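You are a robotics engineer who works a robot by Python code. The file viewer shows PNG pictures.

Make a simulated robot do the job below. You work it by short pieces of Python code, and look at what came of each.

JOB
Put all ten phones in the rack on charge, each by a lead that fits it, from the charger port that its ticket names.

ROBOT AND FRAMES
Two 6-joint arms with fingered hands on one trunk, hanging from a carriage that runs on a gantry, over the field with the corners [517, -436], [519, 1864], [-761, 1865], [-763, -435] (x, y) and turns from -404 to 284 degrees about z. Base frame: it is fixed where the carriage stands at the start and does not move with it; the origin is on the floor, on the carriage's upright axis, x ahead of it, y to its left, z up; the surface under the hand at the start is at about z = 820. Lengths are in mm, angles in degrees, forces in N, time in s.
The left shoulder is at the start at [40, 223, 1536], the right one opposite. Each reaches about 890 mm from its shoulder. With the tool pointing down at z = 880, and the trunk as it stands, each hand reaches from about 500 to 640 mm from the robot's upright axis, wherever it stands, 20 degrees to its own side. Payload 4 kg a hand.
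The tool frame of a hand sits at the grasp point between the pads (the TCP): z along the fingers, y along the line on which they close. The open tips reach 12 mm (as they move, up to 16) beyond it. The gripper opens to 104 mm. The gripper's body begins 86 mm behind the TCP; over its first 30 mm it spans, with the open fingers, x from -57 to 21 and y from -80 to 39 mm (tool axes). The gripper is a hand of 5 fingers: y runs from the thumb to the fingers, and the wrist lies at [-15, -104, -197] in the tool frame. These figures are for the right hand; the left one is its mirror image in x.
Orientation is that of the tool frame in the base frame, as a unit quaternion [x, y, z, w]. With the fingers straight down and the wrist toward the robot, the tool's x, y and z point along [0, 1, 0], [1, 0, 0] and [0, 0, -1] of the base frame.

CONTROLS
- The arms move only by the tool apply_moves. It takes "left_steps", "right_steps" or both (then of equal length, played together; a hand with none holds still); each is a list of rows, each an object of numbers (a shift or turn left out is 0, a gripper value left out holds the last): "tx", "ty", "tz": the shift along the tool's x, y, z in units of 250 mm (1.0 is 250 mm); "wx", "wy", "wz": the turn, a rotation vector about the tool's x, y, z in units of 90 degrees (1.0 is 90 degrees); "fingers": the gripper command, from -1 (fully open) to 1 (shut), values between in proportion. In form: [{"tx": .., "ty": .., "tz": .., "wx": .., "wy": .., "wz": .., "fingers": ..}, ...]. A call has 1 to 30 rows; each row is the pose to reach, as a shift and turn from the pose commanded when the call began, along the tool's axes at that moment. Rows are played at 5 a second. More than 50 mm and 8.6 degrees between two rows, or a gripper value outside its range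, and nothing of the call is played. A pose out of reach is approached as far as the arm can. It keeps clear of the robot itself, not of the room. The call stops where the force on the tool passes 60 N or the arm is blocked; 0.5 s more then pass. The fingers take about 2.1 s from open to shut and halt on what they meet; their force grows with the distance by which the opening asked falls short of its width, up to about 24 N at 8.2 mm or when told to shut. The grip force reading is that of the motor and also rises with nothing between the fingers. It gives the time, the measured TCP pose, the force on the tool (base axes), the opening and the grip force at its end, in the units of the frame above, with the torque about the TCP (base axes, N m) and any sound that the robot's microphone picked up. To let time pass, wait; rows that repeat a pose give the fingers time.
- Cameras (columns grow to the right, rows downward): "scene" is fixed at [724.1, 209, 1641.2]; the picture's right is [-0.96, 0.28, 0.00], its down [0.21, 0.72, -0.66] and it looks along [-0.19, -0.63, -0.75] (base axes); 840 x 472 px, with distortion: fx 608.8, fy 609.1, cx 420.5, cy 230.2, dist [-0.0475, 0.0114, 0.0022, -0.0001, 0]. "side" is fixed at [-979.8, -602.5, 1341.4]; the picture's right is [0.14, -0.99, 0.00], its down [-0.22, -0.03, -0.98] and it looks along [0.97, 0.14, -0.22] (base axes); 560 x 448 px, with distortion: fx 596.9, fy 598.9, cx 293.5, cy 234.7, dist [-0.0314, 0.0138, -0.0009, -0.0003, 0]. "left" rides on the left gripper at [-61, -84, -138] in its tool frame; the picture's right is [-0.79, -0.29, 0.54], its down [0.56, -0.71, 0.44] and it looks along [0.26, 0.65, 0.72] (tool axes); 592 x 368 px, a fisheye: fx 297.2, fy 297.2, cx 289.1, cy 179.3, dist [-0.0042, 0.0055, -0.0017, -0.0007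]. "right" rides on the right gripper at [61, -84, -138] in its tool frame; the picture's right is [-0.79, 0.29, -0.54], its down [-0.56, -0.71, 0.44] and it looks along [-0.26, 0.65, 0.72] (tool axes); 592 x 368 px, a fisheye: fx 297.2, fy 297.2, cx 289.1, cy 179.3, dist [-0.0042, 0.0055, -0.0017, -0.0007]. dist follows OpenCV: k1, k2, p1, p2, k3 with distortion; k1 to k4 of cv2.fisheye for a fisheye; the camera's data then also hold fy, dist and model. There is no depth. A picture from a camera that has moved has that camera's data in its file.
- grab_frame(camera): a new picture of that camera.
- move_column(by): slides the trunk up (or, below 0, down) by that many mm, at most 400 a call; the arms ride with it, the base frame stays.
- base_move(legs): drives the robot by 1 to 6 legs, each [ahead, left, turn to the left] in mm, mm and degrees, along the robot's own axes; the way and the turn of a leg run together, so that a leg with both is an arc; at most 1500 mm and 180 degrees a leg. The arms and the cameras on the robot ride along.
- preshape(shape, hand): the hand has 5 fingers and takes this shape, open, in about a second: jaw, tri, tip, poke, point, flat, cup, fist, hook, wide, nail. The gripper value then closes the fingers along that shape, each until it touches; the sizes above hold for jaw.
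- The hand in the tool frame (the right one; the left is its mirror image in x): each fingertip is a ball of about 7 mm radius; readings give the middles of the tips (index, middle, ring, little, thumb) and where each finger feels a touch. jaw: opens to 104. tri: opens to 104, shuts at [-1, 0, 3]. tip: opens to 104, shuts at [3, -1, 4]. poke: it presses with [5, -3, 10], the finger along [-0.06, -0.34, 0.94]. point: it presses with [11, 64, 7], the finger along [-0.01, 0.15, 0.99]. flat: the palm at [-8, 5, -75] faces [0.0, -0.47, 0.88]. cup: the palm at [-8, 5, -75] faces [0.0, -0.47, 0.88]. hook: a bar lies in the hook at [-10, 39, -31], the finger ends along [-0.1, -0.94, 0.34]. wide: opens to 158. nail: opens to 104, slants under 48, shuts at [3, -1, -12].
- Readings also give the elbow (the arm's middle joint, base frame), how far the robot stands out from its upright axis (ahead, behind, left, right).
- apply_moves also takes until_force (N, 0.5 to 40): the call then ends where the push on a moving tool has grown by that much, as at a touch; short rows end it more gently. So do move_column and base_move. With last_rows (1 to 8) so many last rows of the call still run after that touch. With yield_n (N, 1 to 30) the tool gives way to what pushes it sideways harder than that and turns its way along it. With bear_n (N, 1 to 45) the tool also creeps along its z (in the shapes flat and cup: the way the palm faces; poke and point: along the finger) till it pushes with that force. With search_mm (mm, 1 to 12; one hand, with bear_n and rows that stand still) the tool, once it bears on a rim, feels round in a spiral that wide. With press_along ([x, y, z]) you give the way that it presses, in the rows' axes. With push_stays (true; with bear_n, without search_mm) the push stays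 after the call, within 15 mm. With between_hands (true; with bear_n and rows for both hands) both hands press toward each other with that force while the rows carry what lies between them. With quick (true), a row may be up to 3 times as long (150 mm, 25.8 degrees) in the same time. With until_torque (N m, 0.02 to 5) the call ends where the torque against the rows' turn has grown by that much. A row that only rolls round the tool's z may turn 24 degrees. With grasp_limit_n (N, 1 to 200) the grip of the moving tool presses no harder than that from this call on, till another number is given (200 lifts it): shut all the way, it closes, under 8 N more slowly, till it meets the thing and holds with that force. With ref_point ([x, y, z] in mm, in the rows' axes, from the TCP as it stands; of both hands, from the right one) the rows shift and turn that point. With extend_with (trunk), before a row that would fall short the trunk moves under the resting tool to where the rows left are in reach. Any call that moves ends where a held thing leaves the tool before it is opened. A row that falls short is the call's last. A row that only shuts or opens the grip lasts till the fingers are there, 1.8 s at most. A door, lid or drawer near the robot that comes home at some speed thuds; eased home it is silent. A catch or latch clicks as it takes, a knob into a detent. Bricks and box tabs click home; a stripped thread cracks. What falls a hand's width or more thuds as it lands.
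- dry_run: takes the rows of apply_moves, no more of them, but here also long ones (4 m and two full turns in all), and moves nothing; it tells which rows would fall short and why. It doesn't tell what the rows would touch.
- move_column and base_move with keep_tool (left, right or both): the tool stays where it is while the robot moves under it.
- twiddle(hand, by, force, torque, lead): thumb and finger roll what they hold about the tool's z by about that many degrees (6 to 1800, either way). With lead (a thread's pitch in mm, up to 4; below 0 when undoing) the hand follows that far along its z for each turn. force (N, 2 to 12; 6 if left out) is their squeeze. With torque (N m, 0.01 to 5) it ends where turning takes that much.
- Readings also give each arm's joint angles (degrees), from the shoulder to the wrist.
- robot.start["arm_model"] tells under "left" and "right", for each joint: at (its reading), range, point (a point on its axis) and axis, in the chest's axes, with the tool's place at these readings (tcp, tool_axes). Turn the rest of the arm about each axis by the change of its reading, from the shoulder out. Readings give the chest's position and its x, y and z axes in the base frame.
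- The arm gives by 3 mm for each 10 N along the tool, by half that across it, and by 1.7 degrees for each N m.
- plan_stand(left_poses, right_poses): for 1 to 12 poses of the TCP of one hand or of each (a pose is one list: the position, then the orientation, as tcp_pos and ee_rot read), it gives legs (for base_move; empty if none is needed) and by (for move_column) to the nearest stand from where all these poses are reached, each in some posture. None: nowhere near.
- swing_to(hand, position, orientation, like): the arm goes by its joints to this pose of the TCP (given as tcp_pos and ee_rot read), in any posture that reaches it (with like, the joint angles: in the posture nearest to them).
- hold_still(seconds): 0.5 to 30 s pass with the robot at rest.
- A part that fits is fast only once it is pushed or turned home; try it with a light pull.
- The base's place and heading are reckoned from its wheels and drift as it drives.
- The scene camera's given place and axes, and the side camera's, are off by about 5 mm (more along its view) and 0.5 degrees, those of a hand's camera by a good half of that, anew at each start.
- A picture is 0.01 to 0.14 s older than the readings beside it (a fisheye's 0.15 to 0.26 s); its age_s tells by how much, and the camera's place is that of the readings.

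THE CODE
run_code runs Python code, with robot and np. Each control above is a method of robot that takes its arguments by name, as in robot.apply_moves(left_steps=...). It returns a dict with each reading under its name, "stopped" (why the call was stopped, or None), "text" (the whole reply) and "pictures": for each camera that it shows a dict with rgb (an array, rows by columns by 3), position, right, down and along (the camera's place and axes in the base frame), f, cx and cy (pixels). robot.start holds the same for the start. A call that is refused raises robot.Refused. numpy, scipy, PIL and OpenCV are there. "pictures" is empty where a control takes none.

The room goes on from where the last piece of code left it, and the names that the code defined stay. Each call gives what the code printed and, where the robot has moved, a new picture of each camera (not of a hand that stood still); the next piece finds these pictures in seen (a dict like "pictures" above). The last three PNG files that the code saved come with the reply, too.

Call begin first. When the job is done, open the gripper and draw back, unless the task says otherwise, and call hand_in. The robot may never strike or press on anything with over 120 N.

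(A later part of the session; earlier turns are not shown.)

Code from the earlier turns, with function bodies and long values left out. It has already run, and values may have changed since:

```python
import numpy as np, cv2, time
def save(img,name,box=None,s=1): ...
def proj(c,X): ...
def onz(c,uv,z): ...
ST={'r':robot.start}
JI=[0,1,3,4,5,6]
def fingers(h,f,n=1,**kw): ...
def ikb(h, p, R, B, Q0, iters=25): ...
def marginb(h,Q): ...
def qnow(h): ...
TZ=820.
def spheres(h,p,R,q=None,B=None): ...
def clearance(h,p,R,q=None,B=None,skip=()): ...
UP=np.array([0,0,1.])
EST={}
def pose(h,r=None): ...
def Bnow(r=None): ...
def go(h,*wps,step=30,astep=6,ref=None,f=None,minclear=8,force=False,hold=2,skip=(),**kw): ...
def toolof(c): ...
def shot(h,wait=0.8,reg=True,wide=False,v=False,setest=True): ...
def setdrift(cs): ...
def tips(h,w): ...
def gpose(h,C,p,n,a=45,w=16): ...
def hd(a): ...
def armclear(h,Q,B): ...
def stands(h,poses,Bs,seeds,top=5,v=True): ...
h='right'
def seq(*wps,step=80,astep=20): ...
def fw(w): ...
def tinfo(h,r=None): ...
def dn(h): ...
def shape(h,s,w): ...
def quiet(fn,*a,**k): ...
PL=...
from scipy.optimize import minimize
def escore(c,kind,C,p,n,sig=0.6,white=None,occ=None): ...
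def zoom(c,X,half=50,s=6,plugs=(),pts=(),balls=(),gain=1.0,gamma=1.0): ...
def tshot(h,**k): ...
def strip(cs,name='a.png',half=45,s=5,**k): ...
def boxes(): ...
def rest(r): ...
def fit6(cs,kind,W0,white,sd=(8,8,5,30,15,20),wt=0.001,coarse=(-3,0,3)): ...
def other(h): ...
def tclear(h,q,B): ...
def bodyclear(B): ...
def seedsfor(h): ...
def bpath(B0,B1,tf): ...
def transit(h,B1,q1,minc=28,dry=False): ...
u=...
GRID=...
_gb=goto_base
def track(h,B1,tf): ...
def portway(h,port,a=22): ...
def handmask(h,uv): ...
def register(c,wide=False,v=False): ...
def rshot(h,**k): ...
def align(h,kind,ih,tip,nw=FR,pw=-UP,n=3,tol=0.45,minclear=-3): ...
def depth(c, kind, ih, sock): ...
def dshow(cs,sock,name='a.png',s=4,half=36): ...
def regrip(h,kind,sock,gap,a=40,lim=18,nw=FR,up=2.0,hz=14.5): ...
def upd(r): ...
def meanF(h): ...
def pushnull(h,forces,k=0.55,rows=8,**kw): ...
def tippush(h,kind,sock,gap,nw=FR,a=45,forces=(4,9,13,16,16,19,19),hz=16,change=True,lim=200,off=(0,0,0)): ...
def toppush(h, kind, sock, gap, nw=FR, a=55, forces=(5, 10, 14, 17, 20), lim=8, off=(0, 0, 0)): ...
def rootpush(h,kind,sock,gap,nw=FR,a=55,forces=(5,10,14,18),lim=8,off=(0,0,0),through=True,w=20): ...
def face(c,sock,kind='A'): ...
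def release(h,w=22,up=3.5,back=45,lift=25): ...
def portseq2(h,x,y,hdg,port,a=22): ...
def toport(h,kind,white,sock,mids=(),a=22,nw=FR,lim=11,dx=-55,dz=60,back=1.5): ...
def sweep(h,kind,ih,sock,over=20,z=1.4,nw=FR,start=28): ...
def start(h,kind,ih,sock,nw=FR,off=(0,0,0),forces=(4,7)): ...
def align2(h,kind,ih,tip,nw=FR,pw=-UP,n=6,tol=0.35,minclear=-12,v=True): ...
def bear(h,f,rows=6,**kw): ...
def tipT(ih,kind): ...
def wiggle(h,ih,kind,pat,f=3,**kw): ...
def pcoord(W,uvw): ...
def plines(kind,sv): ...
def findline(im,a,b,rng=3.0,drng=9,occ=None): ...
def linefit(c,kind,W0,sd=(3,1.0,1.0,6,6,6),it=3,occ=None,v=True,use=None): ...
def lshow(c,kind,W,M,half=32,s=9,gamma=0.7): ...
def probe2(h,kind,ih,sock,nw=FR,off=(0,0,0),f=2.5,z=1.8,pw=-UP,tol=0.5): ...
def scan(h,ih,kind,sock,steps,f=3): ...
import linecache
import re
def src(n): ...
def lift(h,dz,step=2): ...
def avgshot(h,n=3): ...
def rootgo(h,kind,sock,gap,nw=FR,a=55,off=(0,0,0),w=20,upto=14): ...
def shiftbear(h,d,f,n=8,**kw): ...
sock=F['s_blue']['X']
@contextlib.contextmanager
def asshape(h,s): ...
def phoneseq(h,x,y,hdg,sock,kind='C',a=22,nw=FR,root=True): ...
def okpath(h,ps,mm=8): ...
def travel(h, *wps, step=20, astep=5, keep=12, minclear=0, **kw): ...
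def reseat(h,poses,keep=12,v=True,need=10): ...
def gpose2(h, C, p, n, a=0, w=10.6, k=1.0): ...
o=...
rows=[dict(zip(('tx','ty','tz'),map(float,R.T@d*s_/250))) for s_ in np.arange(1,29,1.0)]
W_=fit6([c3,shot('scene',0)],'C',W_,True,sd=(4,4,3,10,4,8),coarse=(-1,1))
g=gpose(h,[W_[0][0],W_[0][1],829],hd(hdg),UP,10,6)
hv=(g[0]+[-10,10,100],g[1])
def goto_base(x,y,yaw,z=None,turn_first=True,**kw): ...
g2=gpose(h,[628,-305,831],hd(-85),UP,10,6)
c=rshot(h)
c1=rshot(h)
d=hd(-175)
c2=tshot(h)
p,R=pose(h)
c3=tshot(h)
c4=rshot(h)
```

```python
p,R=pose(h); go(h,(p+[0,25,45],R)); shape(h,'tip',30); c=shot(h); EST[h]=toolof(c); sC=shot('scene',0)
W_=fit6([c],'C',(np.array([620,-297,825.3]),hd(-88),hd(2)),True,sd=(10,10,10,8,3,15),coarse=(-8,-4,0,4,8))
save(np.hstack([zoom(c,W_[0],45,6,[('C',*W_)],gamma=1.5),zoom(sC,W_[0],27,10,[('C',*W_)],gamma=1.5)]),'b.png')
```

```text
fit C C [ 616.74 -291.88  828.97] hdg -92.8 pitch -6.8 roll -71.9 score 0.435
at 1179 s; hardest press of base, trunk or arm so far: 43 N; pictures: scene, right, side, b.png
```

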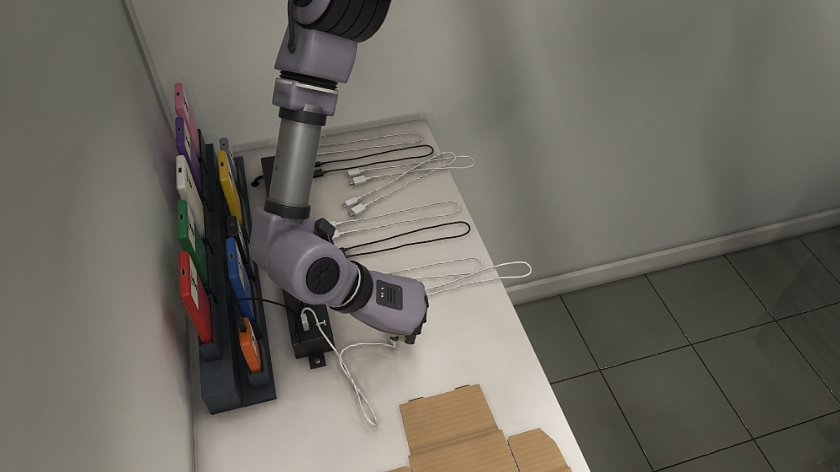

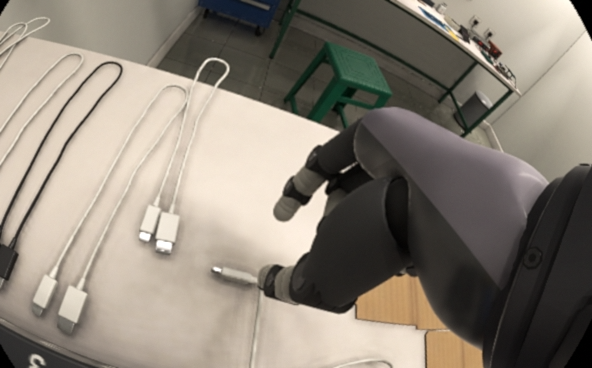

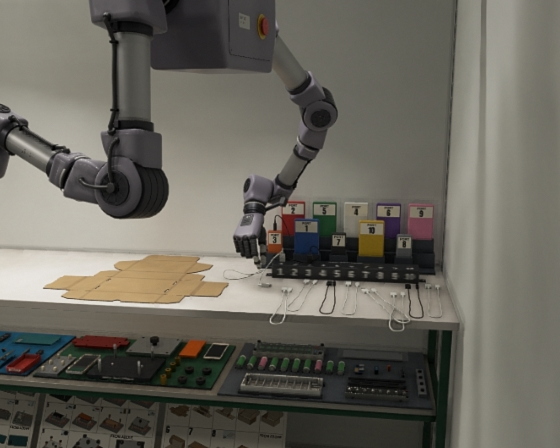

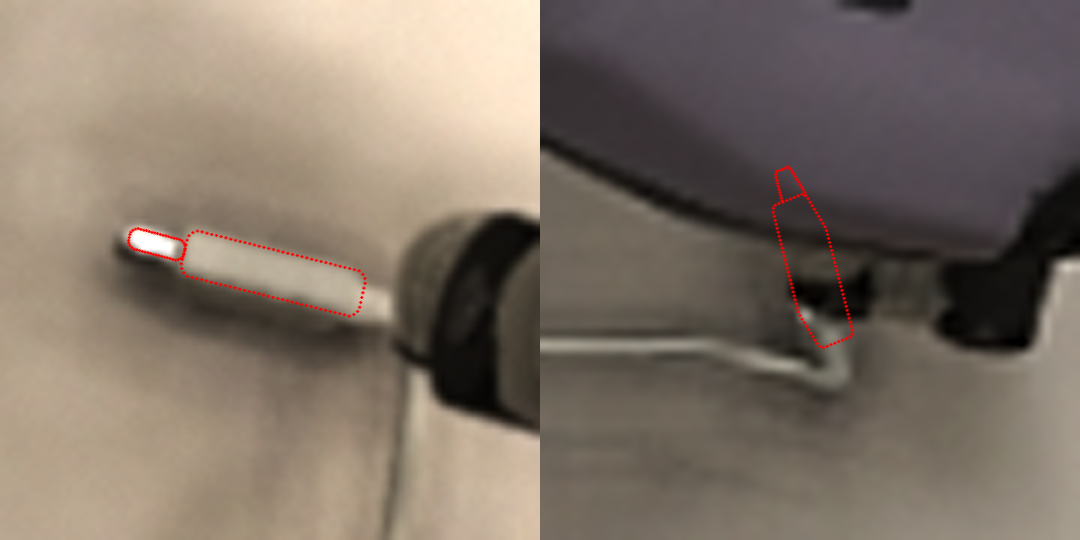

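```python
u=proj(c,W_[0])+(np.array([272,273])-270)/6; Xt=onz(c,u,830.6); print(Xt)
I,T=tips(h,30); R=gpose(h,[0,0,0],hd(-90),UP,5,30)[1]; g=(Xt+[0,0,7.5]-R@I,R)
go(h,(g[0]+[0,0,25],R)); go(h,(g[0]+[0,0,3],R),step=5,minclear=-3); bear(h,2.5,10); c1=tshot(h); print(c1['tips'])
d=hd(180); R=pose(h)[1]
rows=[dict(zip(('tx','ty','tz'),map(float,R.T@d*s_/250))) for s_ in np.arange(0.6,14.1,0.6)]
upd(robot.apply_moves(right_steps=rows,bear_n=2.5,press_along=dn(h))); EST[h]=None; c2=tshot(h); print(c2['tips'])
lift(h,25,5); p,R=pose(h); go(h,(p+[0,25,25],R)); c3=shot(h); strip([c1,c2,c3],half=70,s=2.5)
```

```text
Traceback (most recent call last):
  File "code151", line 1, in <module>
    u=proj(c,W_[0])+(np.array([272,273])-270)/6; Xt=onz(c,u,830.6); print(Xt)
                                                    ~~~^^^^^^^^^^^
TypeError: 'numpy.ndarray' object is not callable
at 1179 s; hardest press of base, trunk or arm so far: 43 N; pictures: none, as the robot has not moved
```

```python
def restore():
    names=set()
    for k_,L in linecache.cache.items():
        if re.fullmatch(r'code\d+',k_): names|=set(re.findall(r"^(?:.*''')?def (\w+)\(",''.join(L[2]),flags=re.M))
    for n in names:
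        if n in globals() and not callable(globals()[n]):
            s_=src(n); print('restoring',n); exec(s_[s_.index('def '):],globals())
restore()
u=proj(c,W_[0])+(np.array([272,273])-270)/6; Xt=onz(c,u,830.6); print(Xt)
I,T=tips(h,30); R=gpose(h,[0,0,0],hd(-90),UP,5,30)[1]; g=(Xt+[0,0,7.5]-R@I,R)
go(h,(g[0]+[0,0,25],R)); go(h,(g[0]+[0,0,3],R),step=5,minclear=-3); bear(h,2.5,10); c1=tshot(h); print(c1['tips'])
d=hd(180); R=pose(h)[1]
rows=[dict(zip(('tx','ty','tz'),map(float,R.T@d*s_/250))) for s_ in np.arange(0.6,14.1,0.6)]
upd(robot.apply_moves(right_steps=rows,bear_n=2.5,press_along=dn(h))); EST[h]=None; c2=tshot(h); print(c2['tips'])
lift(h,25,5); p,R=pose(h); go(h,(p+[0,25,25],R)); c3=shot(h); strip([c1,c2,c3],half=70,s=3)
```

```text
restoring ray
restoring c
Traceback (most recent call last):
  File "code152", line 9, in <module>
    u=proj(c,W_[0])+(np.array([272,273])-270)/6; Xt=onz(c,u,830.6); print(Xt)
      ~~~~^^^^^^^^^
TypeError: 'function' object is not subscriptable
at 1179 s; hardest press of base, trunk or arm so far: 43 N; pictures: none, as the robot has not moved
```

```python
c=shot(h); EST[h]=toolof(c)
u=proj(c,W_[0])+(np.array([272,273])-270)/6; Xt=onz(c,u,830.6); print(Xt)
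I,T=tips(h,30); R=gpose(h,[0,0,0],hd(-90),UP,5,30)[1]; g=(Xt+[0,0,7.5]-R@I,R)
go(h,(g[0]+[0,0,25],R)); go(h,(g[0]+[0,0,3],R),step=5,minclear=-3); bear(h,2.5,10); c1=tshot(h); print(c1['tips'])
d=hd(180); R=pose(h)[1]
rows=[dict(zip(('tx','ty','tz'),map(float,R.T@d*s_/250))) for s_ in np.arange(0.6,14.1,0.6)]
upd(robot.apply_moves(right_steps=rows,bear_n=2.5,press_along=dn(h))); EST[h]=None; c2=tshot(h); print(c2['tips'])
lift(h,25,5); p,R=pose(h); go(h,(p+[0,25,25],R)); c3=shot(h); strip([c1,c2,c3],half=70,s=3)
```

```text
[ 617.57 -291.88  830.6 ]
r w 30.0 g 0.2 F [-0.6, 0.02, 2.37] I [7.3, 20.6, 4.8] T [-0.3, -22.9, 3.3] touch [[2.7, 23.0, 11.8], None, None, None, None] [] 
[array([ 620.  , -289.21,  839.41]), array([ 664.17, -288.21,  839.76])]
r w 26.2 g 0.1 F [-0.6, -0.35, 1.54] I [7.2, 21.8, 4.6] T [-0.3, -22.9, 3.3] touch [[7.1, 17.7, 9.8], None, None, None, None] [] 
[array([ 605.16, -289.89,  834.99]), array([ 650.5 , -289.1 ,  835.12])]
Traceback (most recent call last):
  File "code153", line 8, in <module>
    lift(h,25,5); p,R=pose(h); go(h,(p+[0,25,25],R)); c3=shot(h); strip([c1,c2,c3],half=70,s=3)
                                                                  ~~~~~^^^^^^^^^^^^^^^^^^^^^^^^
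  File "code32", line 10, in strip
    def strip(cs,name='a.png',half=45,s=5,**k): save(np.hstack([zoom(c,np.mean(c['tips'],0),half,s,**k) for c in cs]),name)
                                                                               ~^^^^^^^^
KeyError: 'tips'
at 1194 s; hardest press of base, trunk or arm so far: 43 N; pictures: scene, right, side
```

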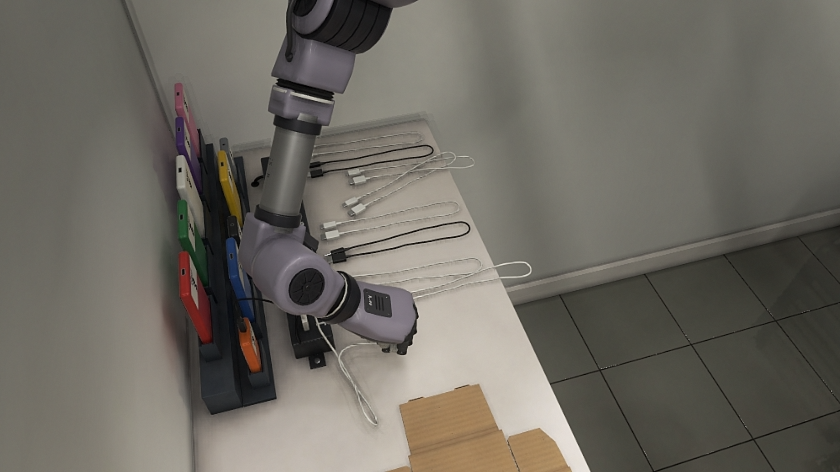

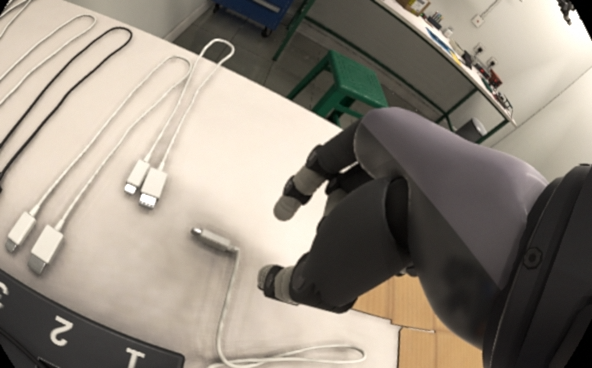

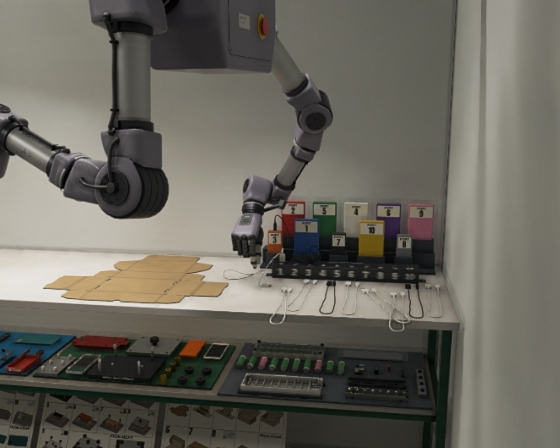

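```python
save(np.hstack([zoom(c_,np.array([612,-292,826.]),45,4,gamma=1.2) for c_ in (c1,c2,c3)]),'a.png')
```

```text
at 1194 s; hardest press of base, trunk or arm so far: 43 N; pictures: a.png
```

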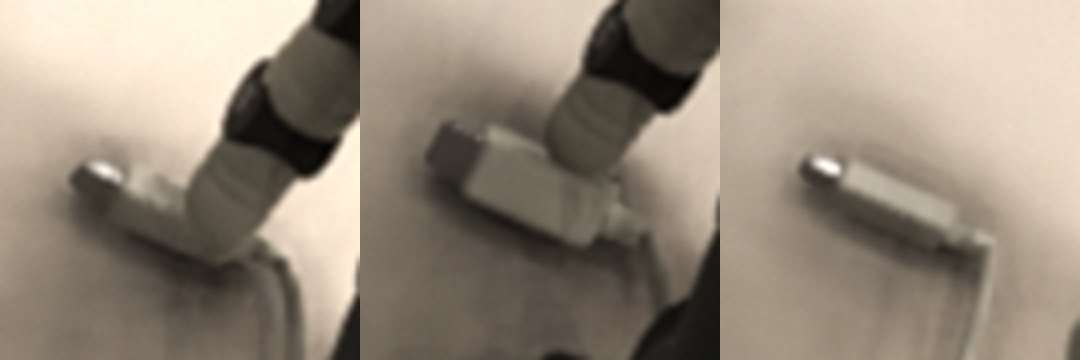

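```python
c=shot(h); EST[h]=toolof(c)
W_=fit6([c],'C',(np.array([613,-292,825.3]),hd(-100),hd(-10)),True,sd=(10,10,0.5,8,2,15),coarse=(-8,-4,0,4,8))
save(zoom(c,W_[0],45,5,[('C',*W_)],gamma=1.2),'b.png')
print(W_)
```

```text
fit C C [ 612.95 -289.97  820.7 ] hdg -96.1 pitch -9.8 roll -64.4 score 0.38
(array([ 612.95, -289.97,  820.7 ]), array([-0.1 , -0.98, -0.17]), array([ 0.92, -0.03, -0.4 ]))
at 1195 s; hardest press of base, trunk or arm so far: 43 N; pictures: scene, side, b.png
```

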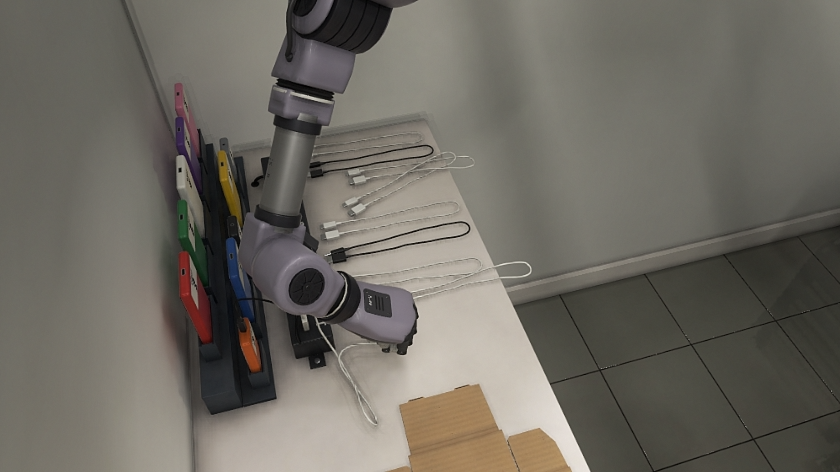

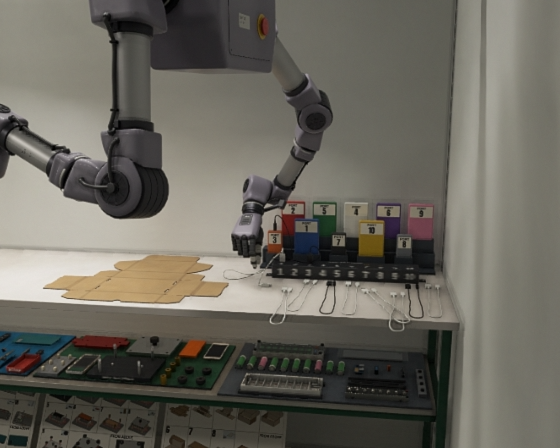

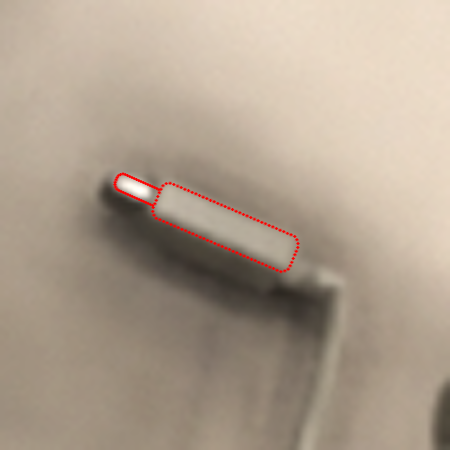

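```python
Xt=onz(c,proj(c,W_[0]),830.6); print(Xt)
I,T=tips(h,30); R=gpose(h,[0,0,0],hd(-96),UP,5,30)[1]; g=(Xt+[-4.5,-3,7.5]-R@I,R)
go(h,(g[0]+[0,0,25],R)); go(h,(g[0]+[0,0,3],R),step=5,minclear=-3); bear(h,2.0,10); c1=tshot(h); print(c1['tips'])
d=hd(-6); R=pose(h)[1]
rows=[dict(zip(('tx','ty','tz'),map(float,R.T@d*s_/250))) for s_ in np.arange(0.6,14.1,0.6)]
upd(robot.apply_moves(right_steps=rows,bear_n=2.0,press_along=dn(h))); EST[h]=None; c2=tshot(h); print(c2['tips'])
lift(h,25,3); p,R=pose(h); go(h,(p+[0,25,25],R)); c3=shot(h)
save(np.hstack([zoom(c_,np.array([618,-292,826.]),45,4,gamma=1.2) for c_ in (c1,c2,c3)]),'a.png')
```

```text
[ 617.34 -291.54  830.6 ]
r w 30.4 g 0.1 F [-0.14, 0.1, 1.05] I [6.6, 20.5, 4.3] T [-0.3, -22.9, 3.3] touch [[6.7, 20.1, 9.7], None, None, None, None] [] 
[array([ 612.99, -295.28,  837.85]), array([ 656.75, -299.43,  838.12])]
r w 26.9 g 0.0 F [-1.21, -0.15, 3.12] I [6.7, 20.8, 5.0] T [-0.3, -22.9, 3.3] touch [[7.0, 22.2, 11.5], None, None, None, None] [] 
[array([ 625.81, -295.5 ,  837.45]), array([ 669.91, -299.51,  838.23])]
at 1211 s; hardest press of base, trunk or arm so far: 43 N; pictures: scene, right, side, a.png
```

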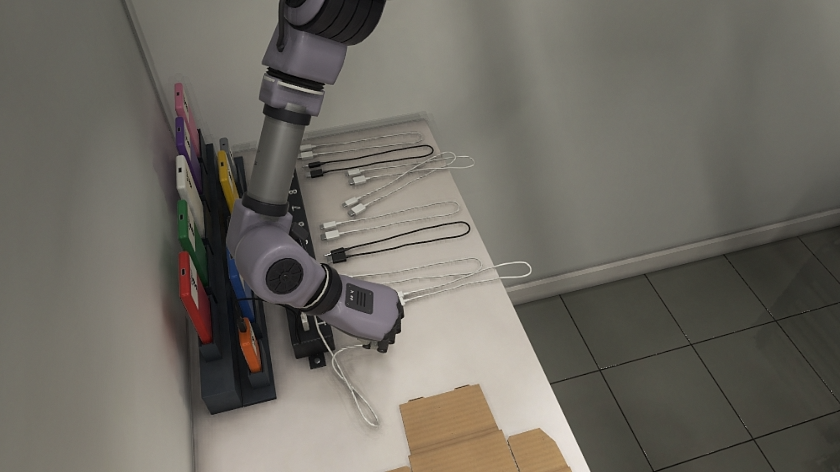

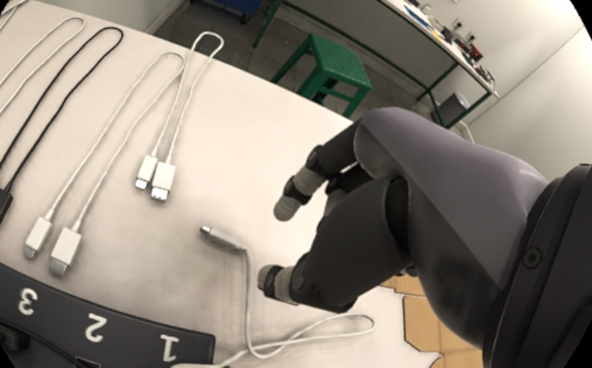

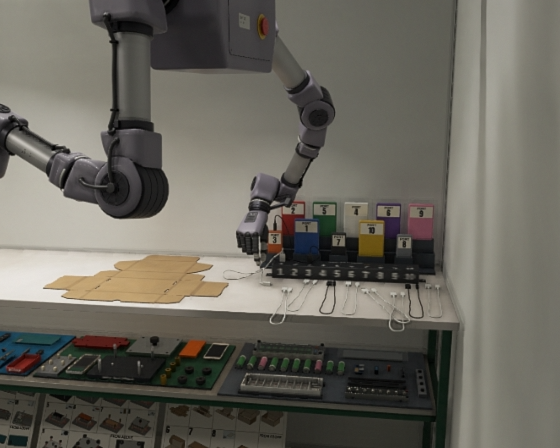

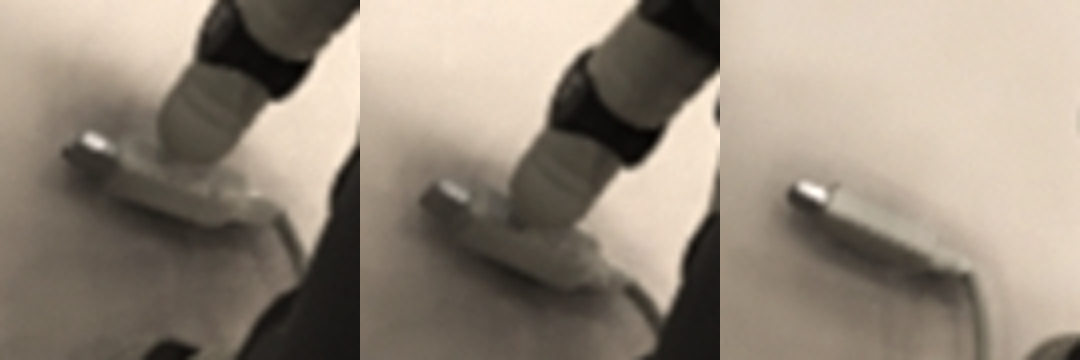

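```python
def trackq(h,p,R,q,B0,B1,tf):
    m=99; oh=other(h); qo=qnow(oh)
    for B in bpath(B0,np.array(B1,float),tf):
        Q,E=ikb(h,p,R,B,q,20)
        if E[0]>1.5 or np.abs(Q[0]-q).max()>35: return -1,q
        q=Q[0]; m=min(m,marginb(h,Q)[0],abs(q[5])*1.5,armclear(h,Q,B[None])[0]/2,tclear(oh,qo,B)-20,bodyclear(B)-20)
    return m,q
def plan(h,ps,q,B,need=10,keep=12,v=True):
    # ps[0] is where the tool is; gives [(stand or None, turn first, poses)], the last posture and stand
    steps=[]; cur=ps[0]; ps=list(ps[1:])
    while ps:
        n=len(ps); hit=None
        for m in sorted({n,max(1,3*n//4),max(1,n//2),max(1,n//4),1},reverse=True):
            o=stands(h,ps[:m],B[None],[q],v=False)
            if o and o[0][0]>=keep and np.abs(o[0][5]-q).max()<45: hit=(None,None,o[0]); break
            out=[o for o in stands(h,[cur]+ps[:m],GRID[h],[q],v=False) if o[0]>=need]
            out.sort(key=lambda o:-(min(o[0],28)-np.linalg.norm(o[1][:3]-B[:3])/80-abs(o[1][3]-B[3])/10))
            for o in out[:25]:
                (mm,q_),tf=max([(trackq(h,*cur,q,B,o[1],tf),tf) for tf in (True,False)],key=lambda r:r[0][0])
                if mm>=min(8,marginb(h,q[None])[0]-1) and np.abs(q_-o[5]).max()<5: hit=(o[1],tf,o); break
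            if hit: break
        if not hit: raise RuntimeError('plan stuck, %d left, q %s'%(n,np.round(q)))
        steps.append((hit[0],hit[1],ps[:m])); cur=ps[m-1]; ps=ps[m:]; q=hit[2][6]; B=hit[2][1]
        if v: print('  stand',None if hit[0] is None else hit[0],'poses',m,'score',round(hit[2][0]),np.round(q[JI]).astype(int))
    return steps,q,B
def run(h,steps,step=20,astep=5,minclear=0,**kw):
    for B,tf,ps in steps:
        if B is not None: goto_base(B[0],B[1],B[3],B[2],tf,keep_tool=h)
        r=go(h,*ps,step=step,astep=astep,minclear=minclear,**kw)
        if r['stopped']: raise RuntimeError('stopped '+str(r['stopped']))
def travel(h,*wps,dry=False,**kw):
    steps,q,B=plan(h,seq(pose(h),*wps,step=60,astep=15),qnow(h),Bnow())
    if not dry: run(h,steps,**kw)
    return steps
LF=np.array([0,1.,0]); Cp=np.array([627,-294,827.5])
for a in (35,45,55):
    g=gpose(h,Cp,hd(-105),UP,a,5.8); i2=gpose(h,sock+[0,0,12],-UP,LF,a,5.8)
    print(a,clearance(h,*g),clearance(h,*g,skip=('table',)),clearance(h,*i2),clearance(h,*i2,skip=('blue',)))
a=45; g=gpose(h,Cp,hd(-105),UP,a,5.8); i1=gpose(h,sock+[-50,10,60],-UP,LF,a,5.8); i2=gpose(h,sock+[0,0,12],-UP,LF,a,5.8)
m1=gpose(h,(640,-300,900),hd(-60),UP,a,5.8); m2=gpose(h,(680,-320,960),hd(0),UP,a,5.8)
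p,R=pose(h)
try: plan(h,seq((p,R),(g[0]+[0,0,60],g[1]),g,(g[0]+[0,0,50],g[1]),m1,m2,i1,i2,step=60,astep=15),qnow(h),Bnow())
except RuntimeError as e: print(e)
stands(h,seq(i1,i2),GRID[h],seedsfor(h),top=4);
```

```text
35 (13.2, 'table', 16) (15.4, 'charger', 9) (-3.6, 'red', 6) (-3.6, 'red', 6)
45 (0.7, 'table', 16) (13.9, 'charger', 9) (-2.0, 'red', 6) (-2.0, 'red', 6)
55 (-12.4, 'table', 13) (14.1, 'charger', 9) (1.1, 'red', 6) (1.1, 'red', 6)
  stand [ 150. -220. 1490.   80.] poses 12 score 12 [ -44   50  100 -152   99   50]
  stand [ -50. -370. 1490.   90.] poses 9 score 21 [ -43   76   57 -140   77  -86]
  stand [ 100. -420. 1490.   90.] poses 2 score 17 [ -41   73   81 -146   94  -85]
  stand [   0. -420. 1440.   90.] poses 1 score 15 [ -31   73   55 -149   80 -105]
55 [ 150.  180. 1440.   20.] margin 55 clear 181 q5 44 [ -9  48  82 -19 -58  44] [  8  39  57 -30 -44  41]
55 [ 150.  180. 1440.   20.] margin 55 clear 181 q5 44 [ -9  48  82 -19 -58  44] [  8  39  57 -30 -44  41]
55 [ 150.  180. 1440.   20.] margin 55 clear 181 q5 44 [ -9  48  82 -19 -58  44] [  8  39  57 -30 -44  41]
55 [ 150.  180. 1440.   20.] margin 55 clear 181 q5 44 [ -9  48  82 -19 -58  44] [  8  39  57 -30 -44  41]
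at 1211 s; hardest press of base, trunk or arm so far: 43 N; pictures: none, as the robot has not moved
```

```python
print(src('spheres')); print(src('_boxes'))
for k_,v_ in boxes().items(): print(k_,np.round(v_[0]),np.round(v_[1]))
Cs,rs=spheres(h,*i2); print(np.c_[Cs,rs])
sC=shot('scene',0); Cs,rs=spheres(h,*pose(h)); save(zoom(sC,pose(h)[0]+[0,0,40],70,6,balls=[(a_,b_) for a_,b_ in zip(Cs[:12],rs[:12])]),'a.png')
```

```text
#9 def spheres(h,p,R,q=None,B=None):
    S_=HS.copy()
    if h=='left': S_[:,0]*=-1
    C=S_[:,:3]@R.T+p; r=S_[:,3]
    if q is not None:
        pts=fkb(h,np.array(q)[None])[2][0]@Rz(B[3]).T+B[:3]
        sh,el,wr=pts[1],pts[2],pts[4]
        ex=[(sh,95),(sh*.5+el*.5,65),(el,85),(el*.7+wr*.3,70),(el*.4+wr*.6,50),(el*.15+wr*.85,55)]
        C=np.vstack([C,[e[0] for e in ex]]); r=np.concatenate([r,[e[1] for e in ex]])
    return C,r

None
table [ 415 -900  700] [1000.  900.  820.]
wallx [  918. -2000.     0.] [2000 2000 3000]
wally [-2000 -2000     0] [2000. -797. 3000.]
charger [ 704. -730.  800.] [ 764. -291.  862.]
rack [ 800 -780  800] [ 895 -235  870]
orange [ 814. -309.  800.] [ 828. -265.  939.]
blue [ 813. -423.  800.] [ 827. -351.  979.]
black [ 813. -509.  800.] [ 827. -465.  939.]
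yellow [ 813. -623.  800.] [ 827. -551.  979.]
grey [ 813. -708.  800.] [ 827. -664.  939.]
red [ 868. -373.  800.] [ 882. -301. 1024.]
green [ 868. -473.  800.] [ 882. -401. 1024.]
white [ 868. -573.  800.] [ 882. -501. 1024.]
purple [ 868. -673.  800.] [ 882. -601. 1024.]
pink [ 868. -772.  800.] [ 882. -700. 1024.]
[[ 815.75 -333.19 1076.62   36.  ]
 [ 776.47 -312.44 1081.78   38.  ]
 [ 742.17 -279.86 1096.64   42.  ]
 [ 707.49 -241.03 1122.22   60.  ]
 [ 743.43 -221.89 1035.92   26.  ]
 [ 853.57 -340.08 1043.35   12.  ]
 [ 861.01 -358.17 1029.34   11.  ]
 [ 849.99 -369.59 1014.61    9.  ]
 [ 770.8  -328.28 1036.4    17.  ]
 [ 772.27 -352.3  1012.38   12.  ]
 [ 788.33 -366.25 1004.67    9.  ]
 [ 848.5  -360.9  1049.71   11.  ]
 [ 840.94 -372.22 1064.81   11.  ]
 [ 831.01 -380.95 1078.6    11.  ]
 [ 830.11 -371.02 1031.81   10.  ]
 [ 821.97 -377.96 1048.16   10.  ]
 [ 813.15 -384.05 1063.63   10.  ]]
Traceback (most recent call last):
  File "code158", line 4, in <module>
    sC=shot('scene',0); Cs,rs=spheres(h,*pose(h)); save(zoom(sC,pose(h)[0]+[0,0,40],70,6,balls=[(a_,b_) for a_,b_ in zip(Cs[:12],rs[:12])]),'a.png')
                                                        ~~~~^^^^^^^^^^^^^^^^^^^^^^^^^^^^^^^^^^^^^^^^^^^^^^^^^^^^^^^^^^^^^^^^^^^^^^^^^^^^^^^
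ValueError: setting an array element with a sequence. The requested array has an inhomogeneous shape after 1 dimensions. The detected shape was (2,) + inhomogeneous part.
at 1211 s; hardest press of base, trunk or arm so far: 43 N; pictures: none, as the robot has not moved
```

```python
a=42; g=gpose(h,Cp,hd(-105),UP,a,5.8)
travel(h,(g[0]+[0,15,45],g[1])); fingers(h,fw(17),2); c=rshot(h,wide=True,v=True); EST[h]=toolof(c)
def fitedge(cs,kind,x,y,hdg,white=True,rng=6):
    z=TZ+PL[kind]['W']/2
    f=lambda v,sig:-np.mean([escore(c,kind,(v[0],v[1],z),hd(v[2]),hd(v[2]+90),sig,white) for c in cs])
    v=np.array(min([(x+dx,y+dy,hdg+da) for dx in np.arange(-rng,rng+.1,1.5) for dy in np.arange(-rng,rng+.1,1.5) for da in (-8,0,8)],key=lambda v:f(v,1.2))); st=np.array([1,1,3.])
    for sig in (1.2,0.6):
        s=minimize(f,v,args=(sig,),method='Nelder-Mead',options=dict(initial_simplex=np.vstack([v,v+np.diag(st)]),xatol=0.05,fatol=1e-4)); v=s.x; st=st/2
    return v,-s.fun
v,s_=fitedge([c],'C',627,-294,-105,rng=9); print(v,s_); W_=(np.array([v[0],v[1],825.3]),hd(v[2]),hd(v[2]+90))
save(zoom(c,W_[0],45,6,[('C',*W_)],gamma=1.2),'b.png')
```

```text
stand None poses 3 score 28 [ -11   36   35 -107   87   74]
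[ 624.41 -290.07  -85.49] 0.2165516502716354
at 1215 s; hardest press of base, trunk or arm so far: 43 N; pictures: scene, right, side, b.png
```

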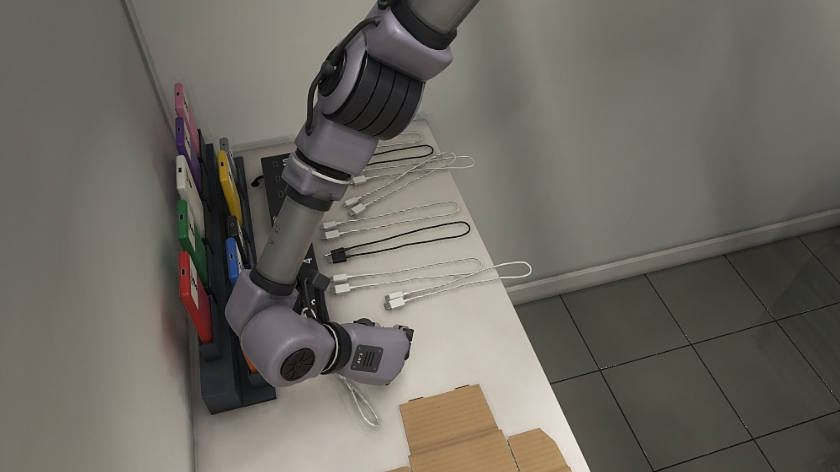

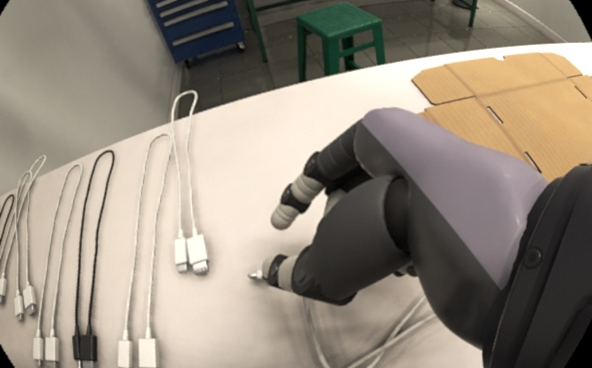

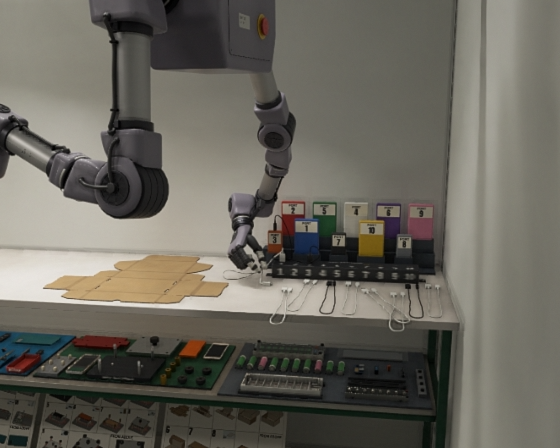

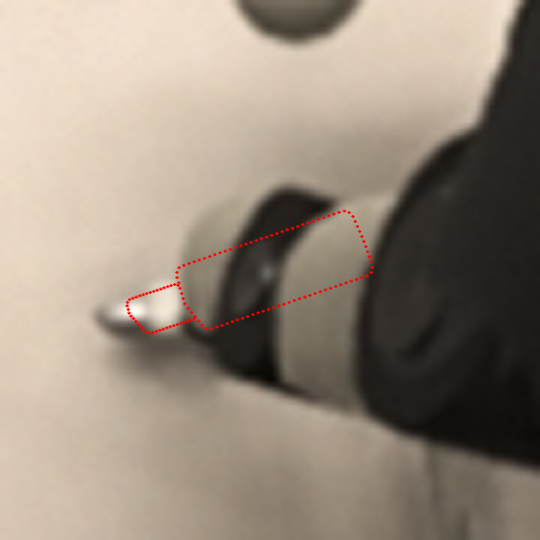

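```python
v,s_=fitedge([c3],'C',627,-294,-103,rng=7); print(v,s_); W_=(np.array([v[0],v[1],825.3]),hd(v[2]),hd(v[2]+90))
save(np.hstack([zoom(c_,W_[0],45,5,[('C',*W_)],gamma=1.2) for c_ in (c3,c)]),'b.png')
g=gpose(h,np.array([v[0],v[1],827.5])-1.0*hd(v[2]),hd(v[2]),UP,a,5.8)
go(h,(g[0]+[0,0,14],g[1]),step=8,minclear=-3); c=tshot(h); save(zoom(c,W_[0],45,5,[('C',*W_)],gamma=1.2),'a.png')
```

```text
[ 625.51 -292.65  -95.89] 0.24652545959266908
r w 15.7 g 0.0 F [-0.05, 0.09, -0.12] I [7.0, 15.1, 4.8] T [-0.3, -16.6, 3.0] touch None []
at 1217 s; hardest press of base, trunk or arm so far: 43 N; pictures: scene, right, side, b.png, a.png
```

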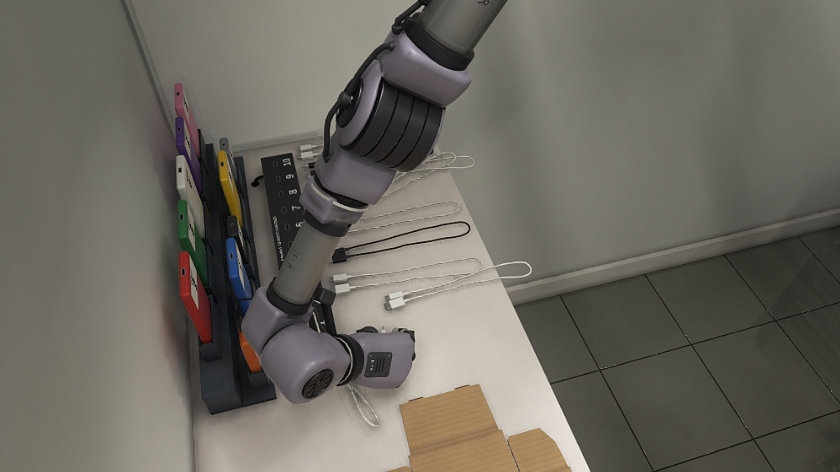

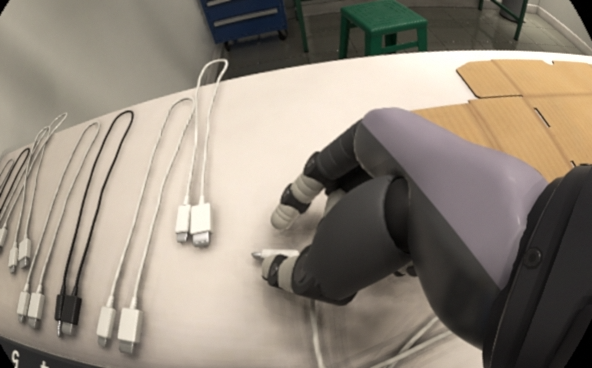

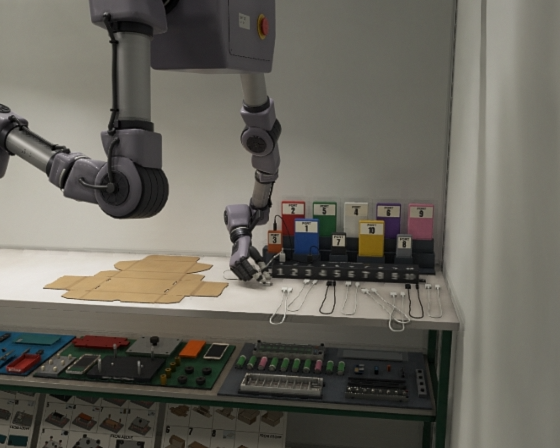

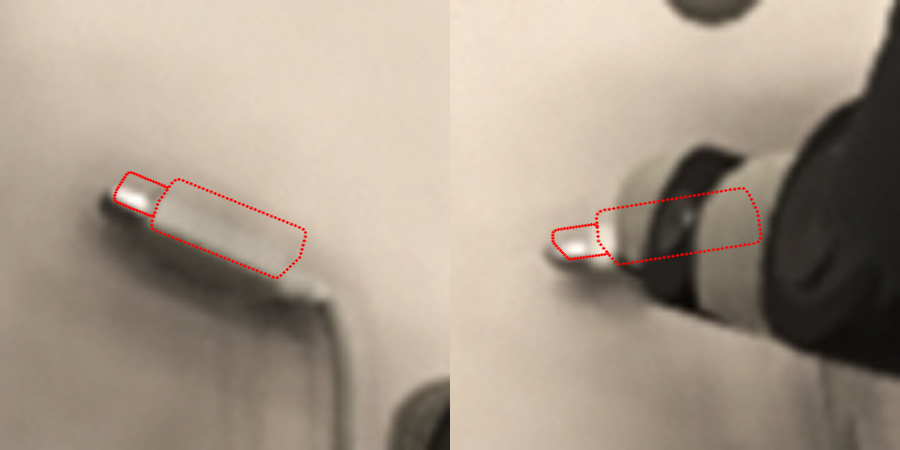

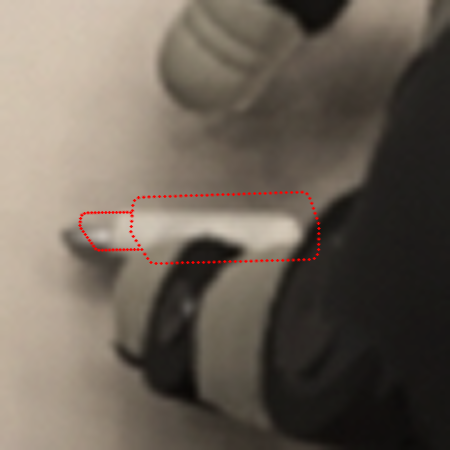

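```python
v=v+[2.3,-1.3,0]; g=gpose(h,np.array([v[0],v[1],827.5])-1.0*hd(v[2]),hd(v[2]),UP,a,5.8)
go(h,(g[0]+[0,0,8],g[1]),step=4,minclear=-6); quiet(go,h,(g[0]+[0,0,-3],g[1]),step=1.5,until_force=2.5,minclear=-12); EST[h]=None
bear(h,2.2,5); c1=tshot(h); print(c1['tips'],ST['r']['right_moment']); save(zoom(c1,W_[0],45,5,gamma=1.0),'a.png')
```

```text
Traceback (most recent call last):
  File "code161", line 2, in <module>
    go(h,(g[0]+[0,0,8],g[1]),step=4,minclear=-6); quiet(go,h,(g[0]+[0,0,-3],g[1]),step=1.5,until_force=2.5,minclear=-12); EST[h]=None
                                                  ~~~~~^^^^^^^^^^^^^^^^^^^^^^^^^^^^^^^^^^^^^^^^^^^^^^^^^^^^^^^^^^^^^^^^^
  File "code28", line 4, in quiet
    with contextlib.redirect_stdout(io.StringIO()): return fn(*a,**k)
                                                           ~~^^^^^^^^
RuntimeError: path refused {'n': 8, 'bad': (6, 7), 'margin': 0, 'jump': 4, 'clear': (1.5, 'table', 16, 7), 'q': array([   9.,   31.,    0.,    2., -124.,   77.,   52.])}
at 1218 s; hardest press of base, trunk or arm so far: 43 N; pictures: scene, right, side
```

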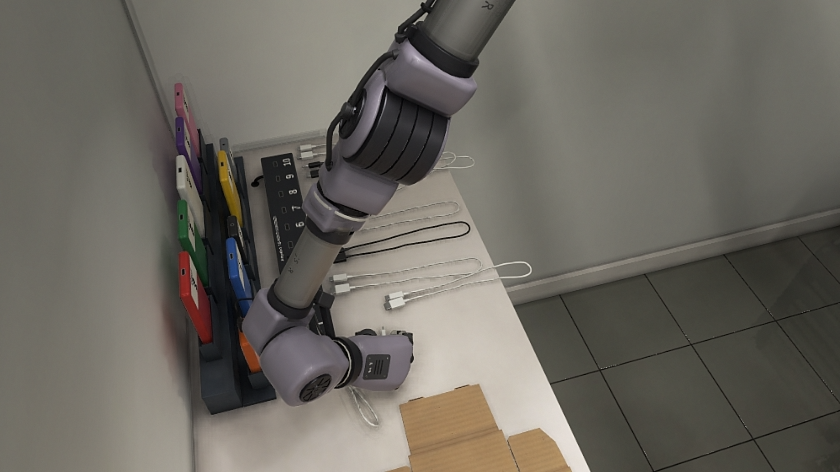

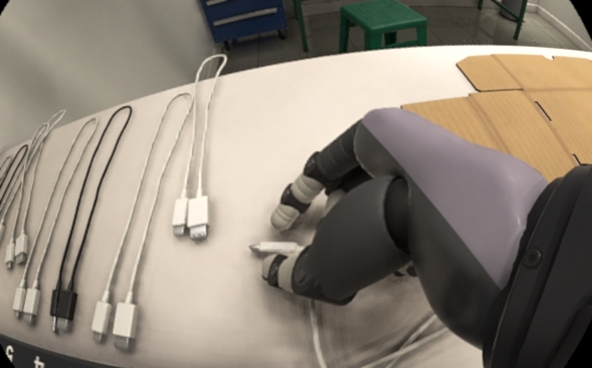

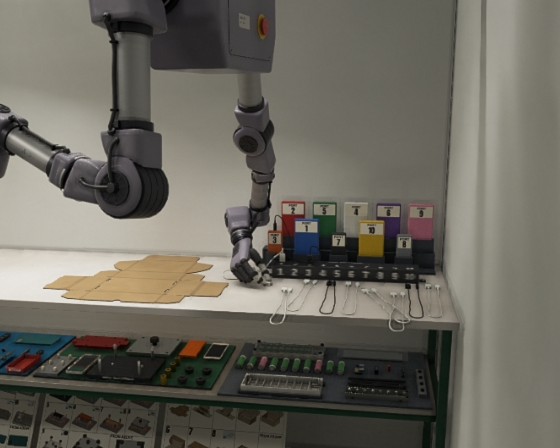

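```python
lift(h,20,8); goto_base(Bnow()[0] if Bnow()[0]<200 else 200,Bnow()[1],Bnow()[3],1490,keep_tool=h) if False else upd(robot.move_column(by=-45,keep_tool=h)); 
print(Bnow(),qnow(h)); EST[h]=None; c=shot(h); EST[h]=toolof(c)
go(h,(g[0]+[0,0,8],g[1]),step=4,minclear=-6); c0=tshot(h); quiet(go,h,(g[0]+[0,0,-3],g[1]),step=1.5,until_force=2.5,minclear=-12); EST[h]=None
bear(h,2.2,5); c1=tshot(h); print(c1['tips'],ST['r']['right_moment']); strip([c0,c1],half=45,s=5)
```

```text
[ 199.17 -270.09 1497.8    79.93] [ -16.9   38.1    0.    48.5 -109.8   89.8   75.7]
r w 15.7 g 0.0 F [-0.11, -0.15, 0.0] I [7.0, 15.1, 4.8] T [-0.3, -16.6, 3.0] touch None [] 
r w 17.1 g 0.1 F [-0.41, -0.4, 3.18] I [7.0, 15.1, 4.8] T [-0.3, -16.6, 3.0] touch [[3.6, 14.8, 11.4], None, None, None, [-6.1, -18.8, 11.4]] [] 
[array([ 611.56, -292.68,  828.4 ]), array([ 643.81, -297.04,  829.82])] [0.0, 0.04, 0.02]
at 1228 s; hardest press of base, trunk or arm so far: 43 N; pictures: scene, right, left, side, a.png
```

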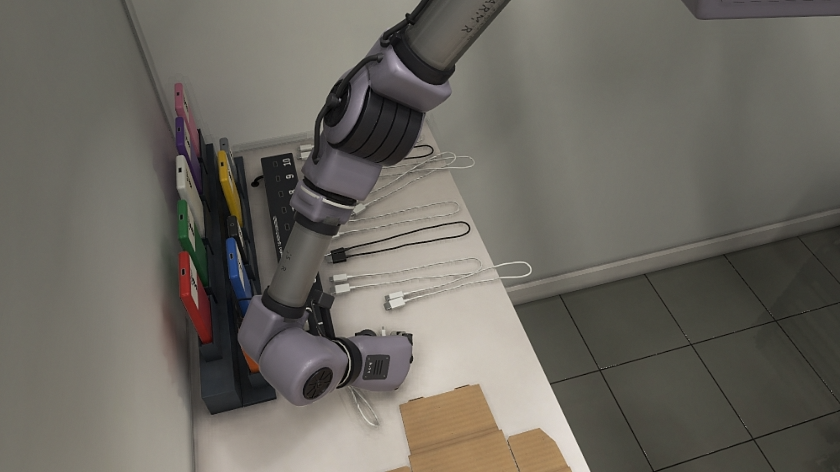

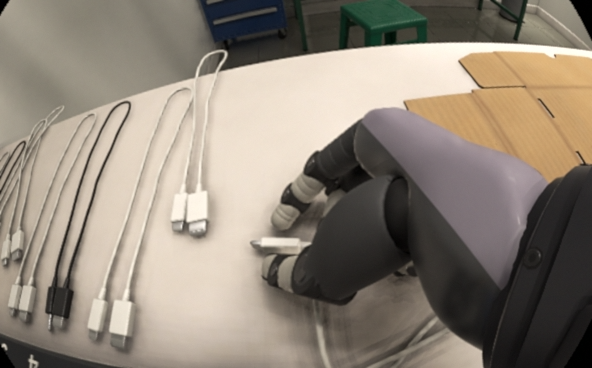

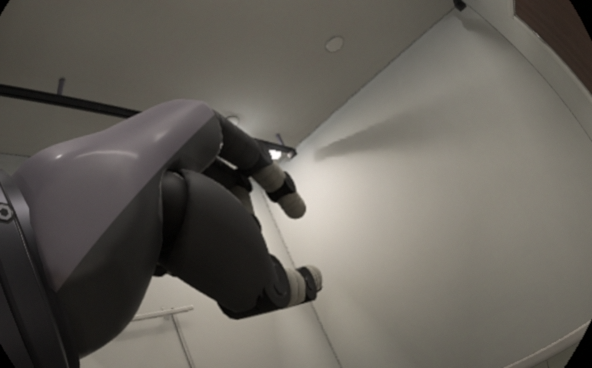

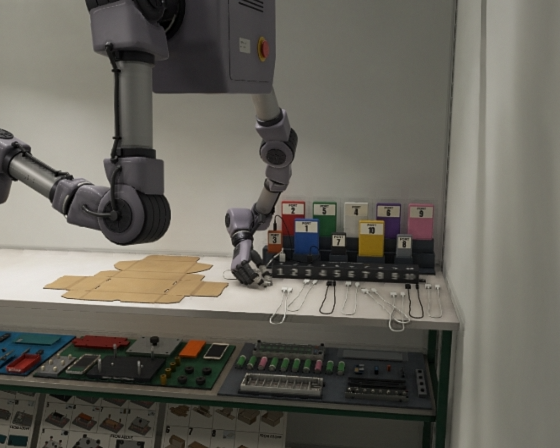

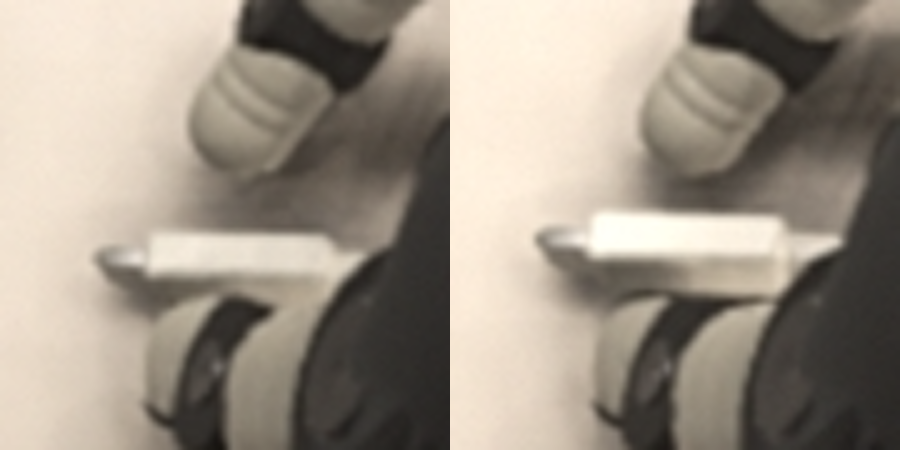

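```python
upd(robot.apply_moves(right_steps=[{'fingers':1.0}]*4,bear_n=2,press_along=dn(h),grasp_limit_n=12)); EST[h]=None; c2=tshot(h)
lift(h,25,5); c3=tshot(h); strip([c2,c3],half=45,s=5)
```

```text
r w 0.0 g 12.1 F [0.5, -1.64, 5.11] I [5.6, 5.8, 2.7] T [-0.3, -10.4, 3.6] touch [[4.1, 2.3, 4.0], None, None, None, [-0.9, -6.3, 6.1]] [] 
r w 0.0 g 5.2 F [-0.06, -0.26, -0.23] I [6.1, 6.0, 4.7] T [-2.4, -8.7, 3.6] touch [[2.7, 1.8, 3.9], None, None, None, [1.9, -5.1, 3.3]] []
at 1233 s; hardest press of base, trunk or arm so far: 43 N; pictures: scene, right, side, a.png
```

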